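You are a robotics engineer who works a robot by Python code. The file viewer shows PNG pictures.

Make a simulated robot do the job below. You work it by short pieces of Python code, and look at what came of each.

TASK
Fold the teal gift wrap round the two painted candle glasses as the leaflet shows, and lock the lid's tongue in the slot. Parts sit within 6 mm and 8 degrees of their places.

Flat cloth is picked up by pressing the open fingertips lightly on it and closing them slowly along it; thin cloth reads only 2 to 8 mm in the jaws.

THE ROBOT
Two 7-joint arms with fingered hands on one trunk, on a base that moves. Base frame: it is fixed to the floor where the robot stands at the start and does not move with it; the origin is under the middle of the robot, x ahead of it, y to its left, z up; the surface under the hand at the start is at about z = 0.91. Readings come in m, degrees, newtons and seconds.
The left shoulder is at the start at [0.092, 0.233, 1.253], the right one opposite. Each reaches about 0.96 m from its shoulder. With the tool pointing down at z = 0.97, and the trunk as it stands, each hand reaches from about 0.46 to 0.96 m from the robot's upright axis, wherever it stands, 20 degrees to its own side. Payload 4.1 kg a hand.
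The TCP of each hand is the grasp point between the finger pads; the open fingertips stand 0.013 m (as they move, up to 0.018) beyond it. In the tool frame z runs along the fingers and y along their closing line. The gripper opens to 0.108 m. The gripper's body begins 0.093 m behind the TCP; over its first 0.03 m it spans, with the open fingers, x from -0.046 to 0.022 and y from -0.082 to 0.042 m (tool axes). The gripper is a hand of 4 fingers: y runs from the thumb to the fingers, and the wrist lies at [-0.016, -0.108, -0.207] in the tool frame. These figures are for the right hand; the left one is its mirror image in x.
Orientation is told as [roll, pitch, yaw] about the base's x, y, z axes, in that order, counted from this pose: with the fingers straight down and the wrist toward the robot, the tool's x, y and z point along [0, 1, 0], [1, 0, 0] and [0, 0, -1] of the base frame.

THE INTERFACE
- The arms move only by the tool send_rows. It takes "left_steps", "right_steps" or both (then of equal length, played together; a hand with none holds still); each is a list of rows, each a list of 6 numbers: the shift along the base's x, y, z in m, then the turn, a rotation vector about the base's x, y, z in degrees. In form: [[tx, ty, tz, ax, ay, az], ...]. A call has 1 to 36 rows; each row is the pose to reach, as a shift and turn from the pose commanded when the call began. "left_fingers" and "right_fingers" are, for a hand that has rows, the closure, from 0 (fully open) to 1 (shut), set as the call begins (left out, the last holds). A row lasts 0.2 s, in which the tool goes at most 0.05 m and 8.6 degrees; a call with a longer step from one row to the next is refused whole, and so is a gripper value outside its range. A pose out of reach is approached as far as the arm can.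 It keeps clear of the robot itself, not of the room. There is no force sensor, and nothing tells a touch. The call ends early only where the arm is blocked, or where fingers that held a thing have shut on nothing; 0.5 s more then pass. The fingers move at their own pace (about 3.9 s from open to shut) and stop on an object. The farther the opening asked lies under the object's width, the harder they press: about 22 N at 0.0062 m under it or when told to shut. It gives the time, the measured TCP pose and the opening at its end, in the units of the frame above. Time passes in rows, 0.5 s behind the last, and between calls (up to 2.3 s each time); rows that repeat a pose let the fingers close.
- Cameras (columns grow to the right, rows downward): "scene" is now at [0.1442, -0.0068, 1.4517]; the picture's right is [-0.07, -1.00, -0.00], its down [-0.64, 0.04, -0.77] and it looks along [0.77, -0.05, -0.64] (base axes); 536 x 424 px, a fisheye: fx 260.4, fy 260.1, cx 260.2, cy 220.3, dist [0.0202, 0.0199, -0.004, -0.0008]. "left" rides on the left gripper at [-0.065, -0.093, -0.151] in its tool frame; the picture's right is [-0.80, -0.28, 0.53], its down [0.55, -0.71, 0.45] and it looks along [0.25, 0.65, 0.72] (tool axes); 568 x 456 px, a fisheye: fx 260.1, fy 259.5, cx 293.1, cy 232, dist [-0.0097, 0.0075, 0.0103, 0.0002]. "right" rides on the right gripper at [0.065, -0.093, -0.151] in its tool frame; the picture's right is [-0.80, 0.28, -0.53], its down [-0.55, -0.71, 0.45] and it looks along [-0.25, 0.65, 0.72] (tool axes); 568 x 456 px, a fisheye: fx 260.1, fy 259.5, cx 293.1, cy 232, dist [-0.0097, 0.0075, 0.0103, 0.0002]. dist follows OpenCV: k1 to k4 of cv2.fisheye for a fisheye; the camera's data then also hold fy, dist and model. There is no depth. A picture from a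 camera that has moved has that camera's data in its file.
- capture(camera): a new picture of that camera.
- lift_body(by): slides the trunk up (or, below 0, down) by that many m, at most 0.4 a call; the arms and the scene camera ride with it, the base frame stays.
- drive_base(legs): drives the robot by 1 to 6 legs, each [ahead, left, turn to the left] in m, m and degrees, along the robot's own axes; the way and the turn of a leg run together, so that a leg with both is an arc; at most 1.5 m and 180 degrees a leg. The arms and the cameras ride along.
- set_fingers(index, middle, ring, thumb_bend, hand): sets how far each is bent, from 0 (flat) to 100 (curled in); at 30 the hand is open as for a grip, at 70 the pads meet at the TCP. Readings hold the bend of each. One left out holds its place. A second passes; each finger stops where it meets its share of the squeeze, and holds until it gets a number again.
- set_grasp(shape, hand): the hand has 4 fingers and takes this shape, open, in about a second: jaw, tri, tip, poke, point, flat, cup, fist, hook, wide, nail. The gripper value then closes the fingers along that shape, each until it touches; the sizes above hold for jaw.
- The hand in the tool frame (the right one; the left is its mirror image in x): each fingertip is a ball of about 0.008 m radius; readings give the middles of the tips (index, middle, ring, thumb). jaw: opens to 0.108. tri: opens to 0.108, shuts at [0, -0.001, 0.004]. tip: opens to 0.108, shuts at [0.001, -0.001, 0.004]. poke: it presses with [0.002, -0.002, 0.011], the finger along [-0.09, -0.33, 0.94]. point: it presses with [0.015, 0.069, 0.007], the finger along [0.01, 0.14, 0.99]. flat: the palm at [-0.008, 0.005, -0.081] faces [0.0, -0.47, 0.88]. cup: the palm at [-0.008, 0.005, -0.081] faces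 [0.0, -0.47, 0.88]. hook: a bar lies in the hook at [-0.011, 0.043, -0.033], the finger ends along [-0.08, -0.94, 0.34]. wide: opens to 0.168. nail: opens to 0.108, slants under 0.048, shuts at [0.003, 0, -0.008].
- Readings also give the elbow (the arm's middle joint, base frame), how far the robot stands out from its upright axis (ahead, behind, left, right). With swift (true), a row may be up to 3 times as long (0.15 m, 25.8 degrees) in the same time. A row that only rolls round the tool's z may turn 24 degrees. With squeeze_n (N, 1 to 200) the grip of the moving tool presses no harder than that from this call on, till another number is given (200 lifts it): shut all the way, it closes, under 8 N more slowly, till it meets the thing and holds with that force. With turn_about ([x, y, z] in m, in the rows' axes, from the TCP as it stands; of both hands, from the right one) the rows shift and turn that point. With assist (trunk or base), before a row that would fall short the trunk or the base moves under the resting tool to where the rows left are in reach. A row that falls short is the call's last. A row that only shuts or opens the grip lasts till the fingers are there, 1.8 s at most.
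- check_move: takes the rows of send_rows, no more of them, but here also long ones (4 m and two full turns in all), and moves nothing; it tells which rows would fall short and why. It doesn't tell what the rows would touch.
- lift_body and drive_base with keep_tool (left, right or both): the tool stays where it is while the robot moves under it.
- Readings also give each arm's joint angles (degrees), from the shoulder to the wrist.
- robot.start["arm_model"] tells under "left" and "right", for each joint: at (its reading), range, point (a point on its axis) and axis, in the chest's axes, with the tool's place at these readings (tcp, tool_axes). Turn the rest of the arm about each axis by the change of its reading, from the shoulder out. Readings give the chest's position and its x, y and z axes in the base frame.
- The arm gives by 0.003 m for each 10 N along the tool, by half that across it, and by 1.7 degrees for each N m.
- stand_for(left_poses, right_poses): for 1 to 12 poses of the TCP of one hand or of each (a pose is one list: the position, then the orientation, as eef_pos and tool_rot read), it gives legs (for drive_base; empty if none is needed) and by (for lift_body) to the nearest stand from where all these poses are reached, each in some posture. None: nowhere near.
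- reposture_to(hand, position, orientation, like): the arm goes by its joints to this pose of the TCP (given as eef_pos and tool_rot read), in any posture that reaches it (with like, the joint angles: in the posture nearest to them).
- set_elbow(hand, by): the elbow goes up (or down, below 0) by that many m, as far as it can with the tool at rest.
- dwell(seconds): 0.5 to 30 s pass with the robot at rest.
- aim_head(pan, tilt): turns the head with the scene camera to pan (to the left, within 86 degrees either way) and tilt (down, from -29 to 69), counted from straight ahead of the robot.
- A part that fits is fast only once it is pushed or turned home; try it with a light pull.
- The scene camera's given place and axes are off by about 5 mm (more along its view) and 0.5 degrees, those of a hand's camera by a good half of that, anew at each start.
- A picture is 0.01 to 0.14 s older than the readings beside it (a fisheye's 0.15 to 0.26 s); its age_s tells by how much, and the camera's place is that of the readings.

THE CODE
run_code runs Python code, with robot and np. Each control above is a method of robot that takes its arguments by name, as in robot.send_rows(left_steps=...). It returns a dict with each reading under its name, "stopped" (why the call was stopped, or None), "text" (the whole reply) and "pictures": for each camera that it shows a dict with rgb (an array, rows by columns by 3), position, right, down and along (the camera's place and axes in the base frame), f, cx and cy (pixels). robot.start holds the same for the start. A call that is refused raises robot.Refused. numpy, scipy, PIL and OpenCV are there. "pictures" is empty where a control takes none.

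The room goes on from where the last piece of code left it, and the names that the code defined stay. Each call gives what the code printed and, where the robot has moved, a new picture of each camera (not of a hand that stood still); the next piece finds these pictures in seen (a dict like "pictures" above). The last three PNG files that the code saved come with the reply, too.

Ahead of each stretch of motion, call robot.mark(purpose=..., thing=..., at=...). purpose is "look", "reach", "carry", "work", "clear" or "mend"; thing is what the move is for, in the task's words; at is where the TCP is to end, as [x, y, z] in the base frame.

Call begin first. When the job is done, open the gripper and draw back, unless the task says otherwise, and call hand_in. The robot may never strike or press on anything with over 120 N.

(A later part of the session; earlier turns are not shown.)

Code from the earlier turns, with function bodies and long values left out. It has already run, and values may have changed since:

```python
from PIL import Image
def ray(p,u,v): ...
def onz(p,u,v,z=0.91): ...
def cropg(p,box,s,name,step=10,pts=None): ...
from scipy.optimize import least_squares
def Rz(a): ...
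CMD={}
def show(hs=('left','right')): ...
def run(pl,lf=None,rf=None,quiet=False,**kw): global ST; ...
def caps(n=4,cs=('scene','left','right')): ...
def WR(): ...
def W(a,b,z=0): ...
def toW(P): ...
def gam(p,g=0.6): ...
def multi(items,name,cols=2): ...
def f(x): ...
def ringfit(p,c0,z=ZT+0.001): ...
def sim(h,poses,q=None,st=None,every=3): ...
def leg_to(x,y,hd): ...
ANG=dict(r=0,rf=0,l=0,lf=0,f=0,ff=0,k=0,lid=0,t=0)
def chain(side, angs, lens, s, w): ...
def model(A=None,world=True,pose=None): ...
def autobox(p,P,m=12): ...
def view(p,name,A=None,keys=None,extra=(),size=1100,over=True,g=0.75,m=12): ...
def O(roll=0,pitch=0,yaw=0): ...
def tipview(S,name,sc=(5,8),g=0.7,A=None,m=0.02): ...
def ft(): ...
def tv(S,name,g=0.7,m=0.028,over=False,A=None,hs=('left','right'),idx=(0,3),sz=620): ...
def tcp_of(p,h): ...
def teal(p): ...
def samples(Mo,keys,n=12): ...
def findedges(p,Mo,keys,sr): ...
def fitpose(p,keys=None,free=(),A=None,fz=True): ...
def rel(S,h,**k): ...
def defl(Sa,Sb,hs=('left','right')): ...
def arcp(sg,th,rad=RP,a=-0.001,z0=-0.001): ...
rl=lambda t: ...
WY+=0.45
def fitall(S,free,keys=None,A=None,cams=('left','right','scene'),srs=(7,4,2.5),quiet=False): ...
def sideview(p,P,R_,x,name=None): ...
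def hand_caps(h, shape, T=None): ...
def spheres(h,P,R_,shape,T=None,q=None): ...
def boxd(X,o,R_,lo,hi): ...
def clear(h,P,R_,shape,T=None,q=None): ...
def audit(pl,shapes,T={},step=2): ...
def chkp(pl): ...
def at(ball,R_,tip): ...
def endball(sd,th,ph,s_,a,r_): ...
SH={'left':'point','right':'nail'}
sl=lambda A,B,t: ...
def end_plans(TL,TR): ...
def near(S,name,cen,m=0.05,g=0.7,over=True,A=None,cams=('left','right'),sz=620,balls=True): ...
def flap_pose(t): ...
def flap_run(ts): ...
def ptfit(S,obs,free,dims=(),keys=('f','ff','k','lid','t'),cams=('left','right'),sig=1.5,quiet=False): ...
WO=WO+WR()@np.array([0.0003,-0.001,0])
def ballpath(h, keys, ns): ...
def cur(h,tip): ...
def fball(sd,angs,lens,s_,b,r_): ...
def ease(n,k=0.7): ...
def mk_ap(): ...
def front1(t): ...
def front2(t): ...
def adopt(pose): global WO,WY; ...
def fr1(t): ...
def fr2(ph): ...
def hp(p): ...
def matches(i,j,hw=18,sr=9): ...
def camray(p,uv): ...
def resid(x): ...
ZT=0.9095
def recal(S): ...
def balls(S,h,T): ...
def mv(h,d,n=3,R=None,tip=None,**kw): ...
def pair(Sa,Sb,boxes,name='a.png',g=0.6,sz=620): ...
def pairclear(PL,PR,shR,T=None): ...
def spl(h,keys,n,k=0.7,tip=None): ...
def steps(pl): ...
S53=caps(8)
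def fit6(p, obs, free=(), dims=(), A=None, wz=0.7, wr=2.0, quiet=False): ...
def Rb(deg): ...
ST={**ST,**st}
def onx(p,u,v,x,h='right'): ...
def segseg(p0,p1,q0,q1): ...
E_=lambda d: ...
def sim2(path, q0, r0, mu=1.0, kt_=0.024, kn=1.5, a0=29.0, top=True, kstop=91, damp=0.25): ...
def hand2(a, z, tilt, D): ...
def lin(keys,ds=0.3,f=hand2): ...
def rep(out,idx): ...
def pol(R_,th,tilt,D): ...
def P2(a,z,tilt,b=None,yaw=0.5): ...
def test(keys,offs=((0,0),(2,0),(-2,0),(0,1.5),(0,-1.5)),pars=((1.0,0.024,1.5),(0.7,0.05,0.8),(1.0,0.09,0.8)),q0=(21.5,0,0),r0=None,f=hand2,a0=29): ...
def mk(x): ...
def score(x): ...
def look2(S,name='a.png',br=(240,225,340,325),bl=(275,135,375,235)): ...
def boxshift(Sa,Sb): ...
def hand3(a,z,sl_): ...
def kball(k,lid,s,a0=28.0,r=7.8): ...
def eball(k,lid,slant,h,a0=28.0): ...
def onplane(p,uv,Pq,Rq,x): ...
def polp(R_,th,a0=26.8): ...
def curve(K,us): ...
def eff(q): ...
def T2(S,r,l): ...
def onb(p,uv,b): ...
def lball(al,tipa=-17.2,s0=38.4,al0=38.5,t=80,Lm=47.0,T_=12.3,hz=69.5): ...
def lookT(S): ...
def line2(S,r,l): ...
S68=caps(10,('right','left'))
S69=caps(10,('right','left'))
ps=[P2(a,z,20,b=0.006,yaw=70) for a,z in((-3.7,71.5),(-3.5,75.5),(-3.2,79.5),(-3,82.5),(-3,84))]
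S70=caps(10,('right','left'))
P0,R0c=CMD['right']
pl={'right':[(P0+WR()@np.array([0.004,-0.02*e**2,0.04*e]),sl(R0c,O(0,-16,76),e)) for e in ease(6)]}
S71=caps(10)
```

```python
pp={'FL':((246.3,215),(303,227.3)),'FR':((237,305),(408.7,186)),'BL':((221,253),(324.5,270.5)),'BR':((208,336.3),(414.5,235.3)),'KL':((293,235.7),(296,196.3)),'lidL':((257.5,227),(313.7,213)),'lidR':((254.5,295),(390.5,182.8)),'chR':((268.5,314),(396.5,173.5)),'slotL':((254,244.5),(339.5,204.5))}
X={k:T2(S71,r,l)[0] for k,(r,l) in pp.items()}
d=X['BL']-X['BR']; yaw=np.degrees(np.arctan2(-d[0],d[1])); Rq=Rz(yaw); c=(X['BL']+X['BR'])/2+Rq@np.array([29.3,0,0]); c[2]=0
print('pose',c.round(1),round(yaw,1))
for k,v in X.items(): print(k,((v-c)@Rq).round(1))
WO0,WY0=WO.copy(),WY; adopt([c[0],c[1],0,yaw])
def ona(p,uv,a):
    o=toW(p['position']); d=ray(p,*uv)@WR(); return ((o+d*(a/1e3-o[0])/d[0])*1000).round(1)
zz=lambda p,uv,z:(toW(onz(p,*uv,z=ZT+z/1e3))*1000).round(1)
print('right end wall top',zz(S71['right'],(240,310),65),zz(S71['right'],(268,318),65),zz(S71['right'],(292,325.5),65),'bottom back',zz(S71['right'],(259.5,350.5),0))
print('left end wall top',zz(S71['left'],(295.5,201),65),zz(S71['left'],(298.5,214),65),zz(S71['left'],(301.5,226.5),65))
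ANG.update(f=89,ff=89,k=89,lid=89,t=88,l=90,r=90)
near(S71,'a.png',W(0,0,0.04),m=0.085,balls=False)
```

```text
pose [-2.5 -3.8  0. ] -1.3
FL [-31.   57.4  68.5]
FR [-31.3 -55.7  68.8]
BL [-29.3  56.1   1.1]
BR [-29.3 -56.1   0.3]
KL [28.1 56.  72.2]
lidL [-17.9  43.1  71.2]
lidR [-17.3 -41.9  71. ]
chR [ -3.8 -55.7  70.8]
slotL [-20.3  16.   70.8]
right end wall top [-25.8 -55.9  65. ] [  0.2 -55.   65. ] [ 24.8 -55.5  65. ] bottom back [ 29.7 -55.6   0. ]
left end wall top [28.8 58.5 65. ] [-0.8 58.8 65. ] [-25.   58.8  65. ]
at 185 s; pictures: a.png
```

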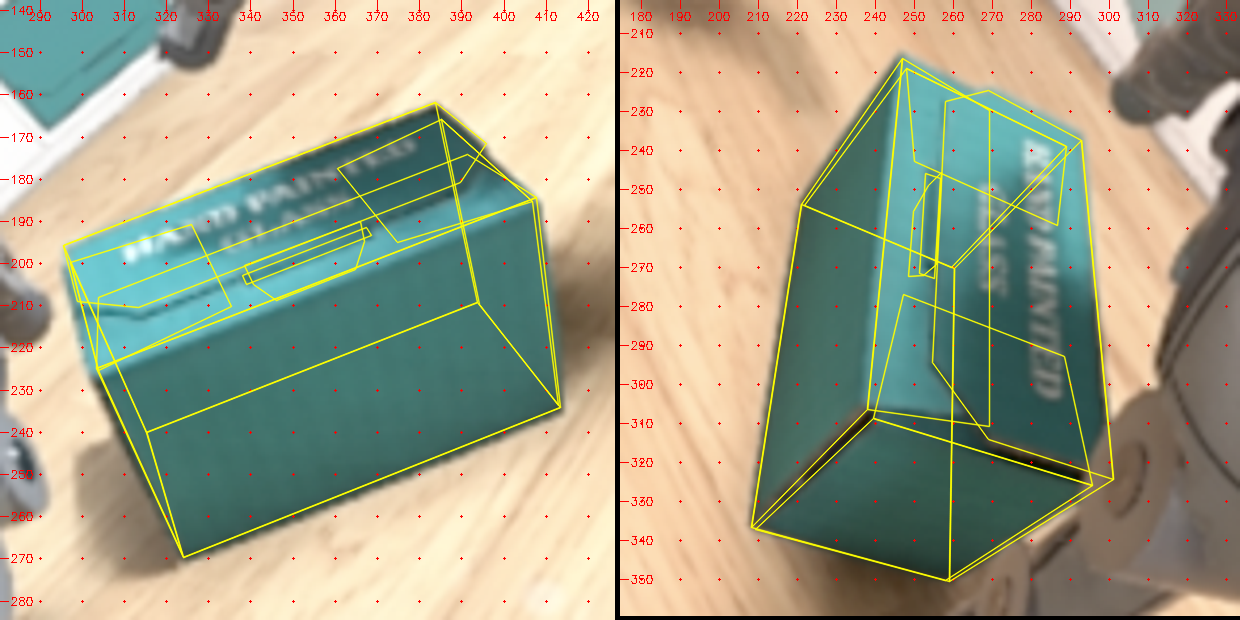

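```python
WO1,WY1=WO.copy(),WY; WO,WY=WO0.copy(),WY0; adopt([3.0,-1.4,0,0.5])
p=S53['right']
for nm,uvs in(('right glass',[(82,237),(90,237.5),(100,233.5),(110,224),(118,212)]),('left glass',[(126,183.5),(136,185.5),(146,184),(156,177),(163,168)])):
    Q=np.array([toW(onz(p,*uv,z=ZT+0.0015))[:2]*1000 for uv in uvs])
    for r_ in(23.5,25): print(nm,r_,least_squares(lambda c:np.linalg.norm(Q-c,axis=1)-r_,[0,-27 if nm[0]=='r' else 27]).x.round(1))
cir=lambda b,z,r_:[W(r_*np.cos(t),b+r_*np.sin(t),z) for t in np.linspace(0,2*np.pi,40)]
cropg(gam(p,0.6),(50,80,200,260),6,'a.png',pts=[cir(b,z,0.025) for b in(-0.027,0.027) for z in(0.0015,0.054)])
WO,WY=WO1,WY1
```

```text
right glass 23.5 [  1.4 -28.8]
right glass 25 [ -0.3 -28.4]
left glass 23.5 [ 2.8 24.8]
left glass 25 [ 1.2 25.4]
at 185 s; pictures: a.png
```

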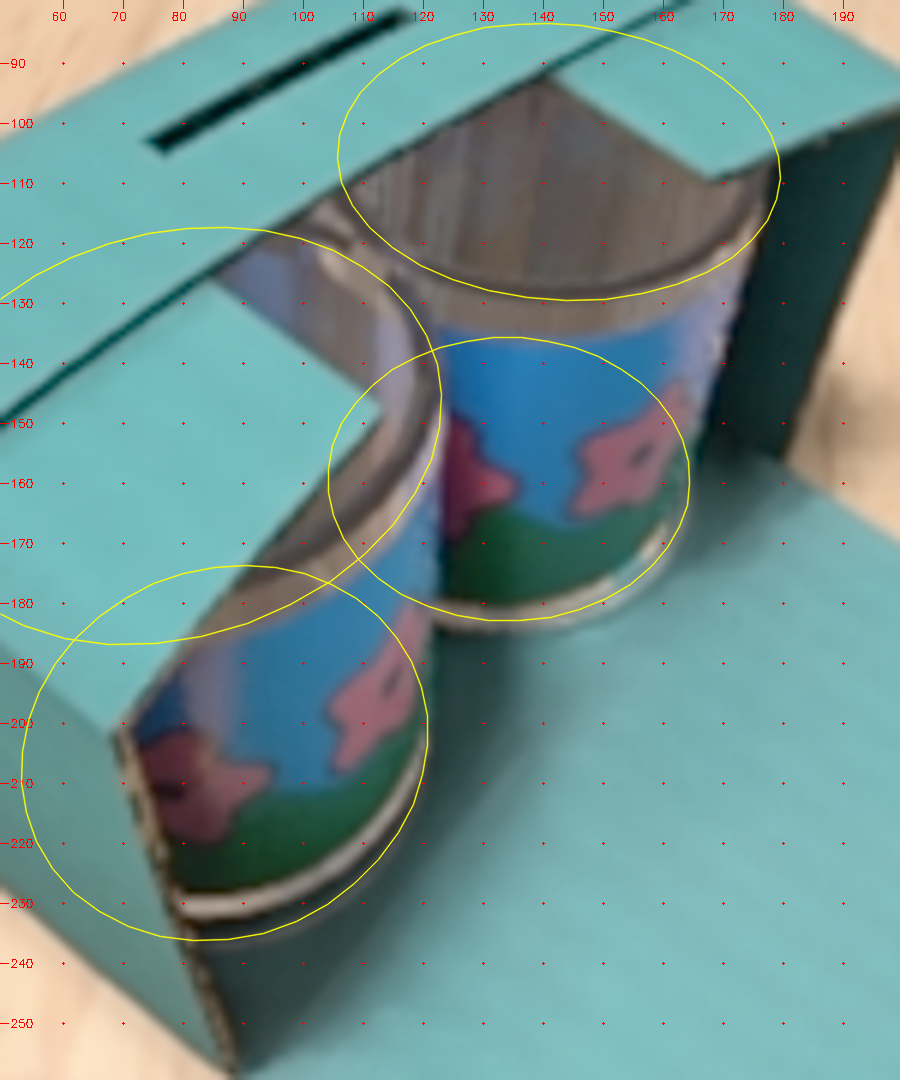

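```python
PL,RL=CMD['left']; PR,RR=CMD['right']
dl=np.array([-0.06,0.035,0.085]); dr=np.array([-0.02,-0.045,0.075])
pl={'left':[(PL+dl*e,RL) for e in ease(8)],'right':[(PR+dr*e,RR) for e in ease(8)]}
audit(pl,SH,step=1); steps(pl)
if chkp(pl):
    robot.mark(purpose='clear',thing='teal gift wrap',at=list(map(float,PR+dr)))
    run(pl,lf=0,rf=0)
    st=robot.set_grasp(shape='jaw',hand='left'); ST={**ST,**st}; SH['left']='jaw'; show(); ft()
    S72=caps(8)
    near(S72,'a.png',W(0,0,0.04),m=0.09,balls=False,over=False)
    Image.fromarray(gam(S72['scene'],0.8)['rgb']).resize((1072,848),Image.BICUBIC).save('b.png')
    Image.fromarray(robot.start['pictures']['scene']['rgb']).resize((1072,848),Image.BICUBIC).save('c.png')
```

```text
{'l:mw': (58, 'wrist', 0), 'l:glass': (50, 'i_tip', 0)}
left q end [  37.   50.  -15.  136. -127.   83. -130.] max err 0.0
right q end [ 108.   70. -121.  123.   29.   -6.   74.] max err 0.0
left max step mm 18.8 deg 0.0
right max step mm 15.4 deg 0.0
['every row is in reach']
left [0.6192, 0.4984, 1.0713] [-15.1, -15.0, -39.9] err [1.4 0.3 1. ] w 0.1036 [28.0, 99.0, 100.0, 99.0] q [36.3, 51.0, -14.9, 136.4, -126.9, 82.4, -129.8] elb [0.5912, 0.936, 1.0655]
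right [0.6365, 0.262, 1.0942] [0.1, -16.3, 31.6] err [ 2.1  1.9 -1.6] w 0.1042 [30.0, 93.0, 95.0, 33.0] q [105.9, 70.3, -118.5, 122.9, 29.5, -7.8, 73.0] elb [0.2296, 0.0053, 1.3961]
t 186.6 base [0.1197, 0.5897, -23.6] out [0.656, 0.289, 0.587, 0.574] chest [0.1212, 0.5897, 1.2312]
left [0.6194, 0.4984, 1.071] [-15.1, -14.9, -39.9] err [1.6 0.3 0.7] w 0.0974 [31.0, 37.0, 35.0, 33.0] q [36.3, 51.0, -14.9, 136.4, -126.9, 82.4, -129.9] elb [0.5928, 0.9351, 1.0692]
right [0.6357, 0.2605, 1.0948] [0.1, -16.3, 31.6] err [ 1.3  0.4 -1. ] w 0.1042 [30.0, 93.0, 95.0, 33.0] q [106.1, 70.3, -118.6, 123.0, 29.5, -7.8, 73.0] elb [0.2315, 0.0036, 1.3992]
t 187.5 base [0.1197, 0.5897, -23.6] out [0.656, 0.289, 0.587, 0.574] chest [0.1213, 0.5896, 1.2312]
left tcp [-173.7   56.8  161.5] tool [[-8.7, 60.8, 4.4], [5.4, -54.4, 3.8]] W [[-113.8, 53.0, 175.2], [-225.1, 56.1, 142.6]]
right tcp [  7.1 -98.7 185.3] tool [[-0.1, 60.3, 3.2], [-6.5, -60.4, 2.3]] W [[20.4, -41.4, 199.2], [0.5, -156.0, 166.1]]
at 188 s; pictures: scene, right, left, a.png, b.png, c.png
```

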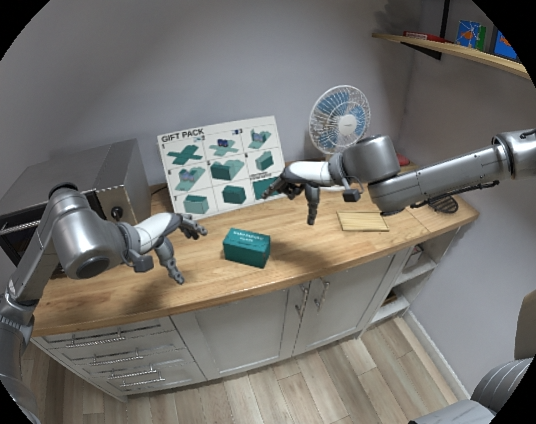

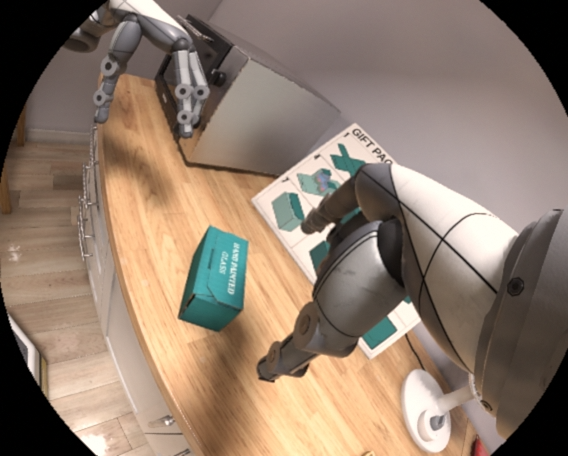

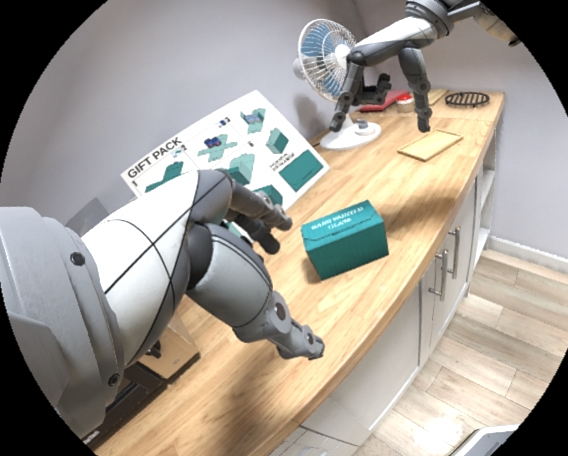

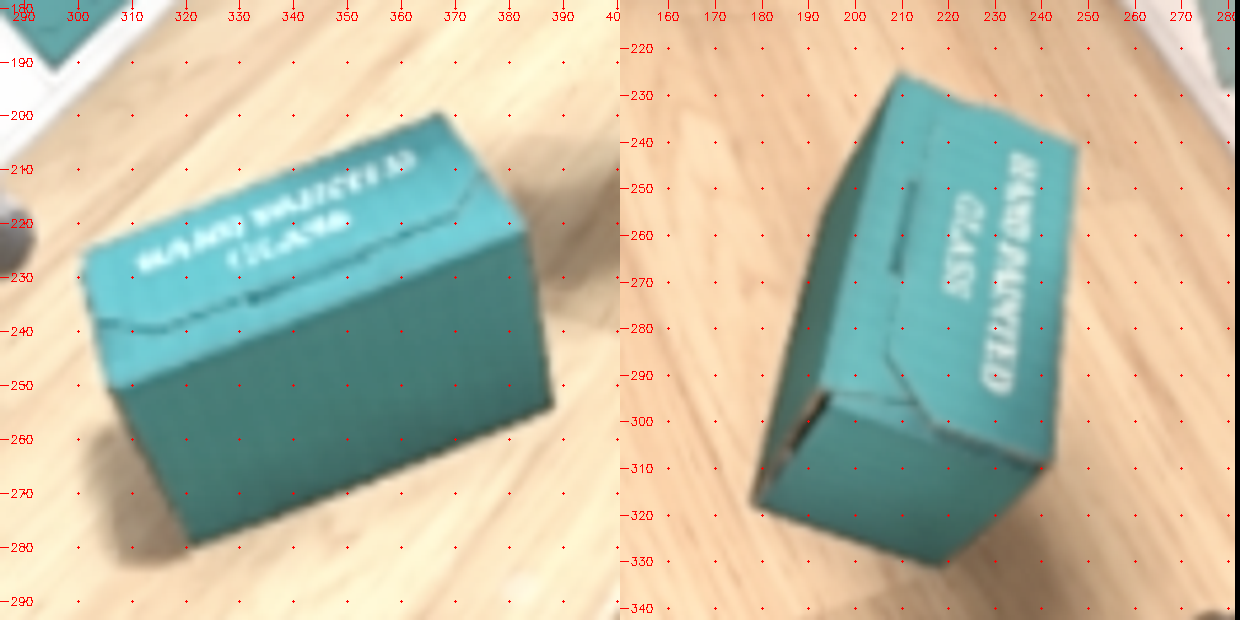

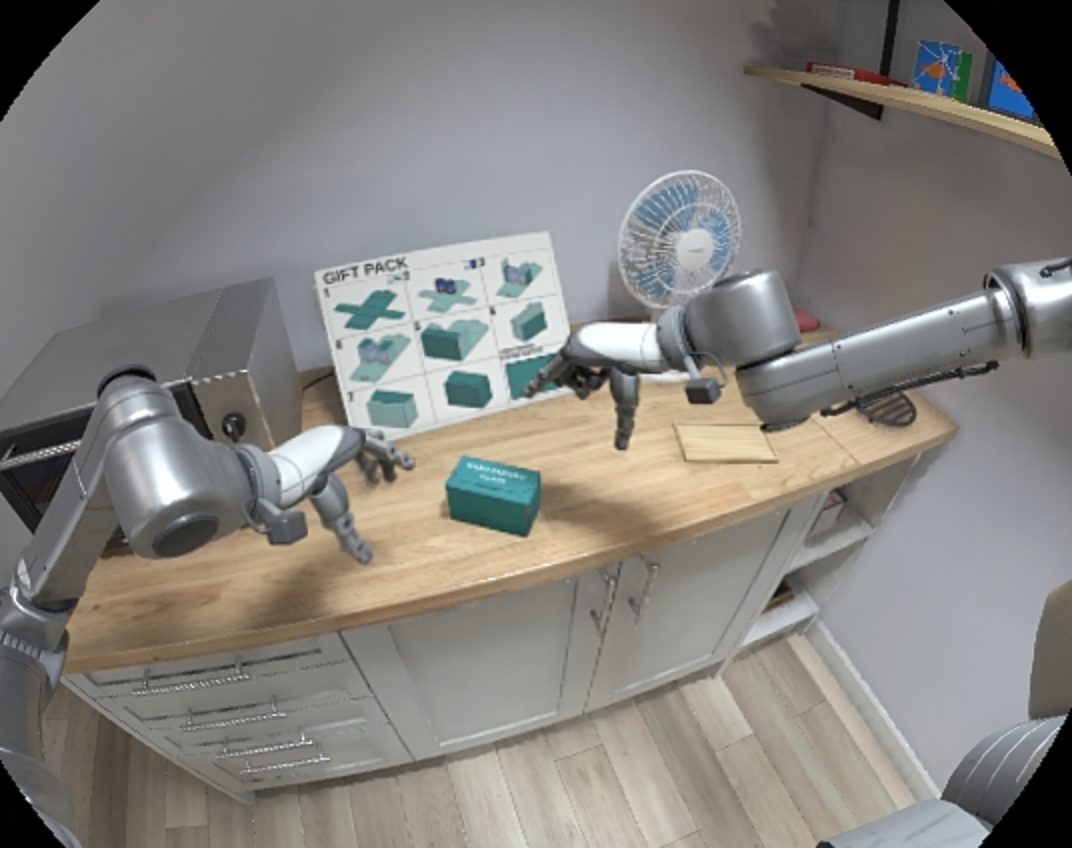

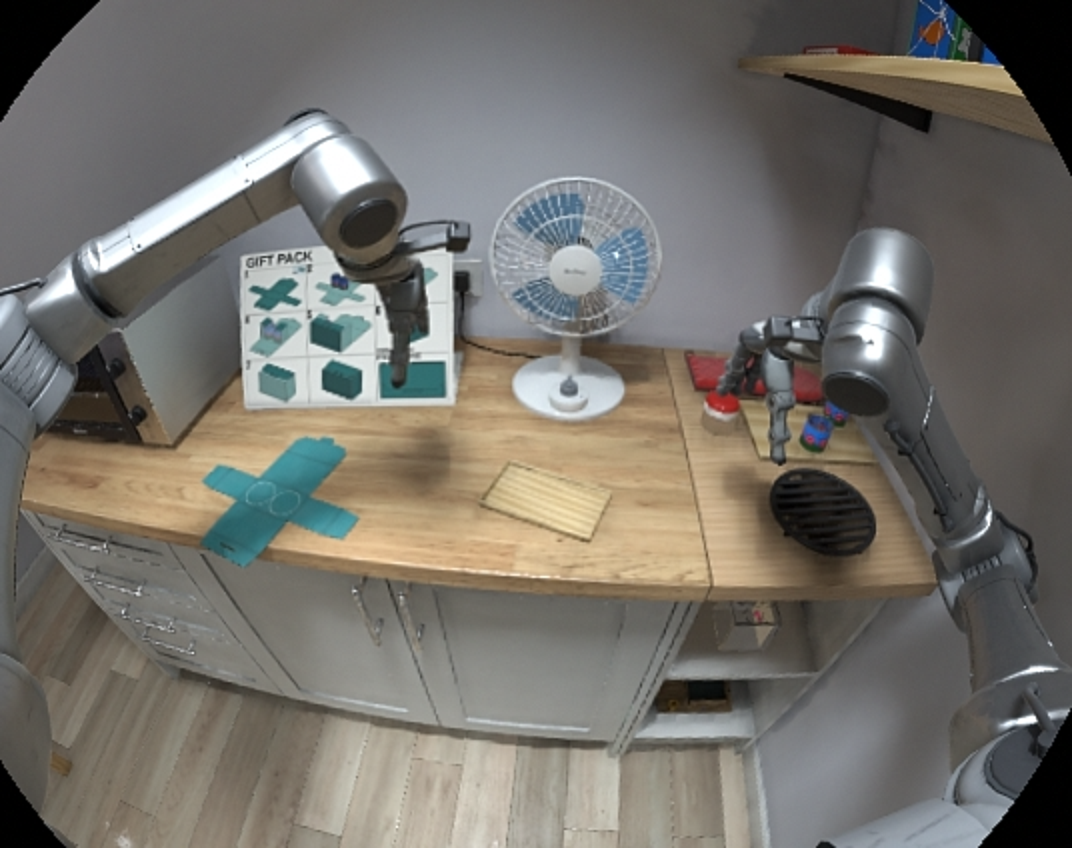

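```python
p0=robot.start['pictures']['scene']; a_=onz(p0,130.5,246.5,ZT); b_=onz(p0,143,251.5,ZT); t_=onz(p0,159.5,219,ZT); f_=onz(p0,112,277.5,ZT)
c_=(a_+b_)/2; print(c_.round(3),WO.round(3),np.linalg.norm(c_-WO).round(3),np.degrees(np.arctan2(*(t_-f_)[[1,0]])).round(1),round(WY,1))
```

```text
[0.685 0.339 0.91 ] [0.701 0.335 0.91 ] 0.016 -19.6 -45.4
at 188 s; pictures: none, as the robot has not moved
```

Request:
hand_in()

```text
Handed in.
```

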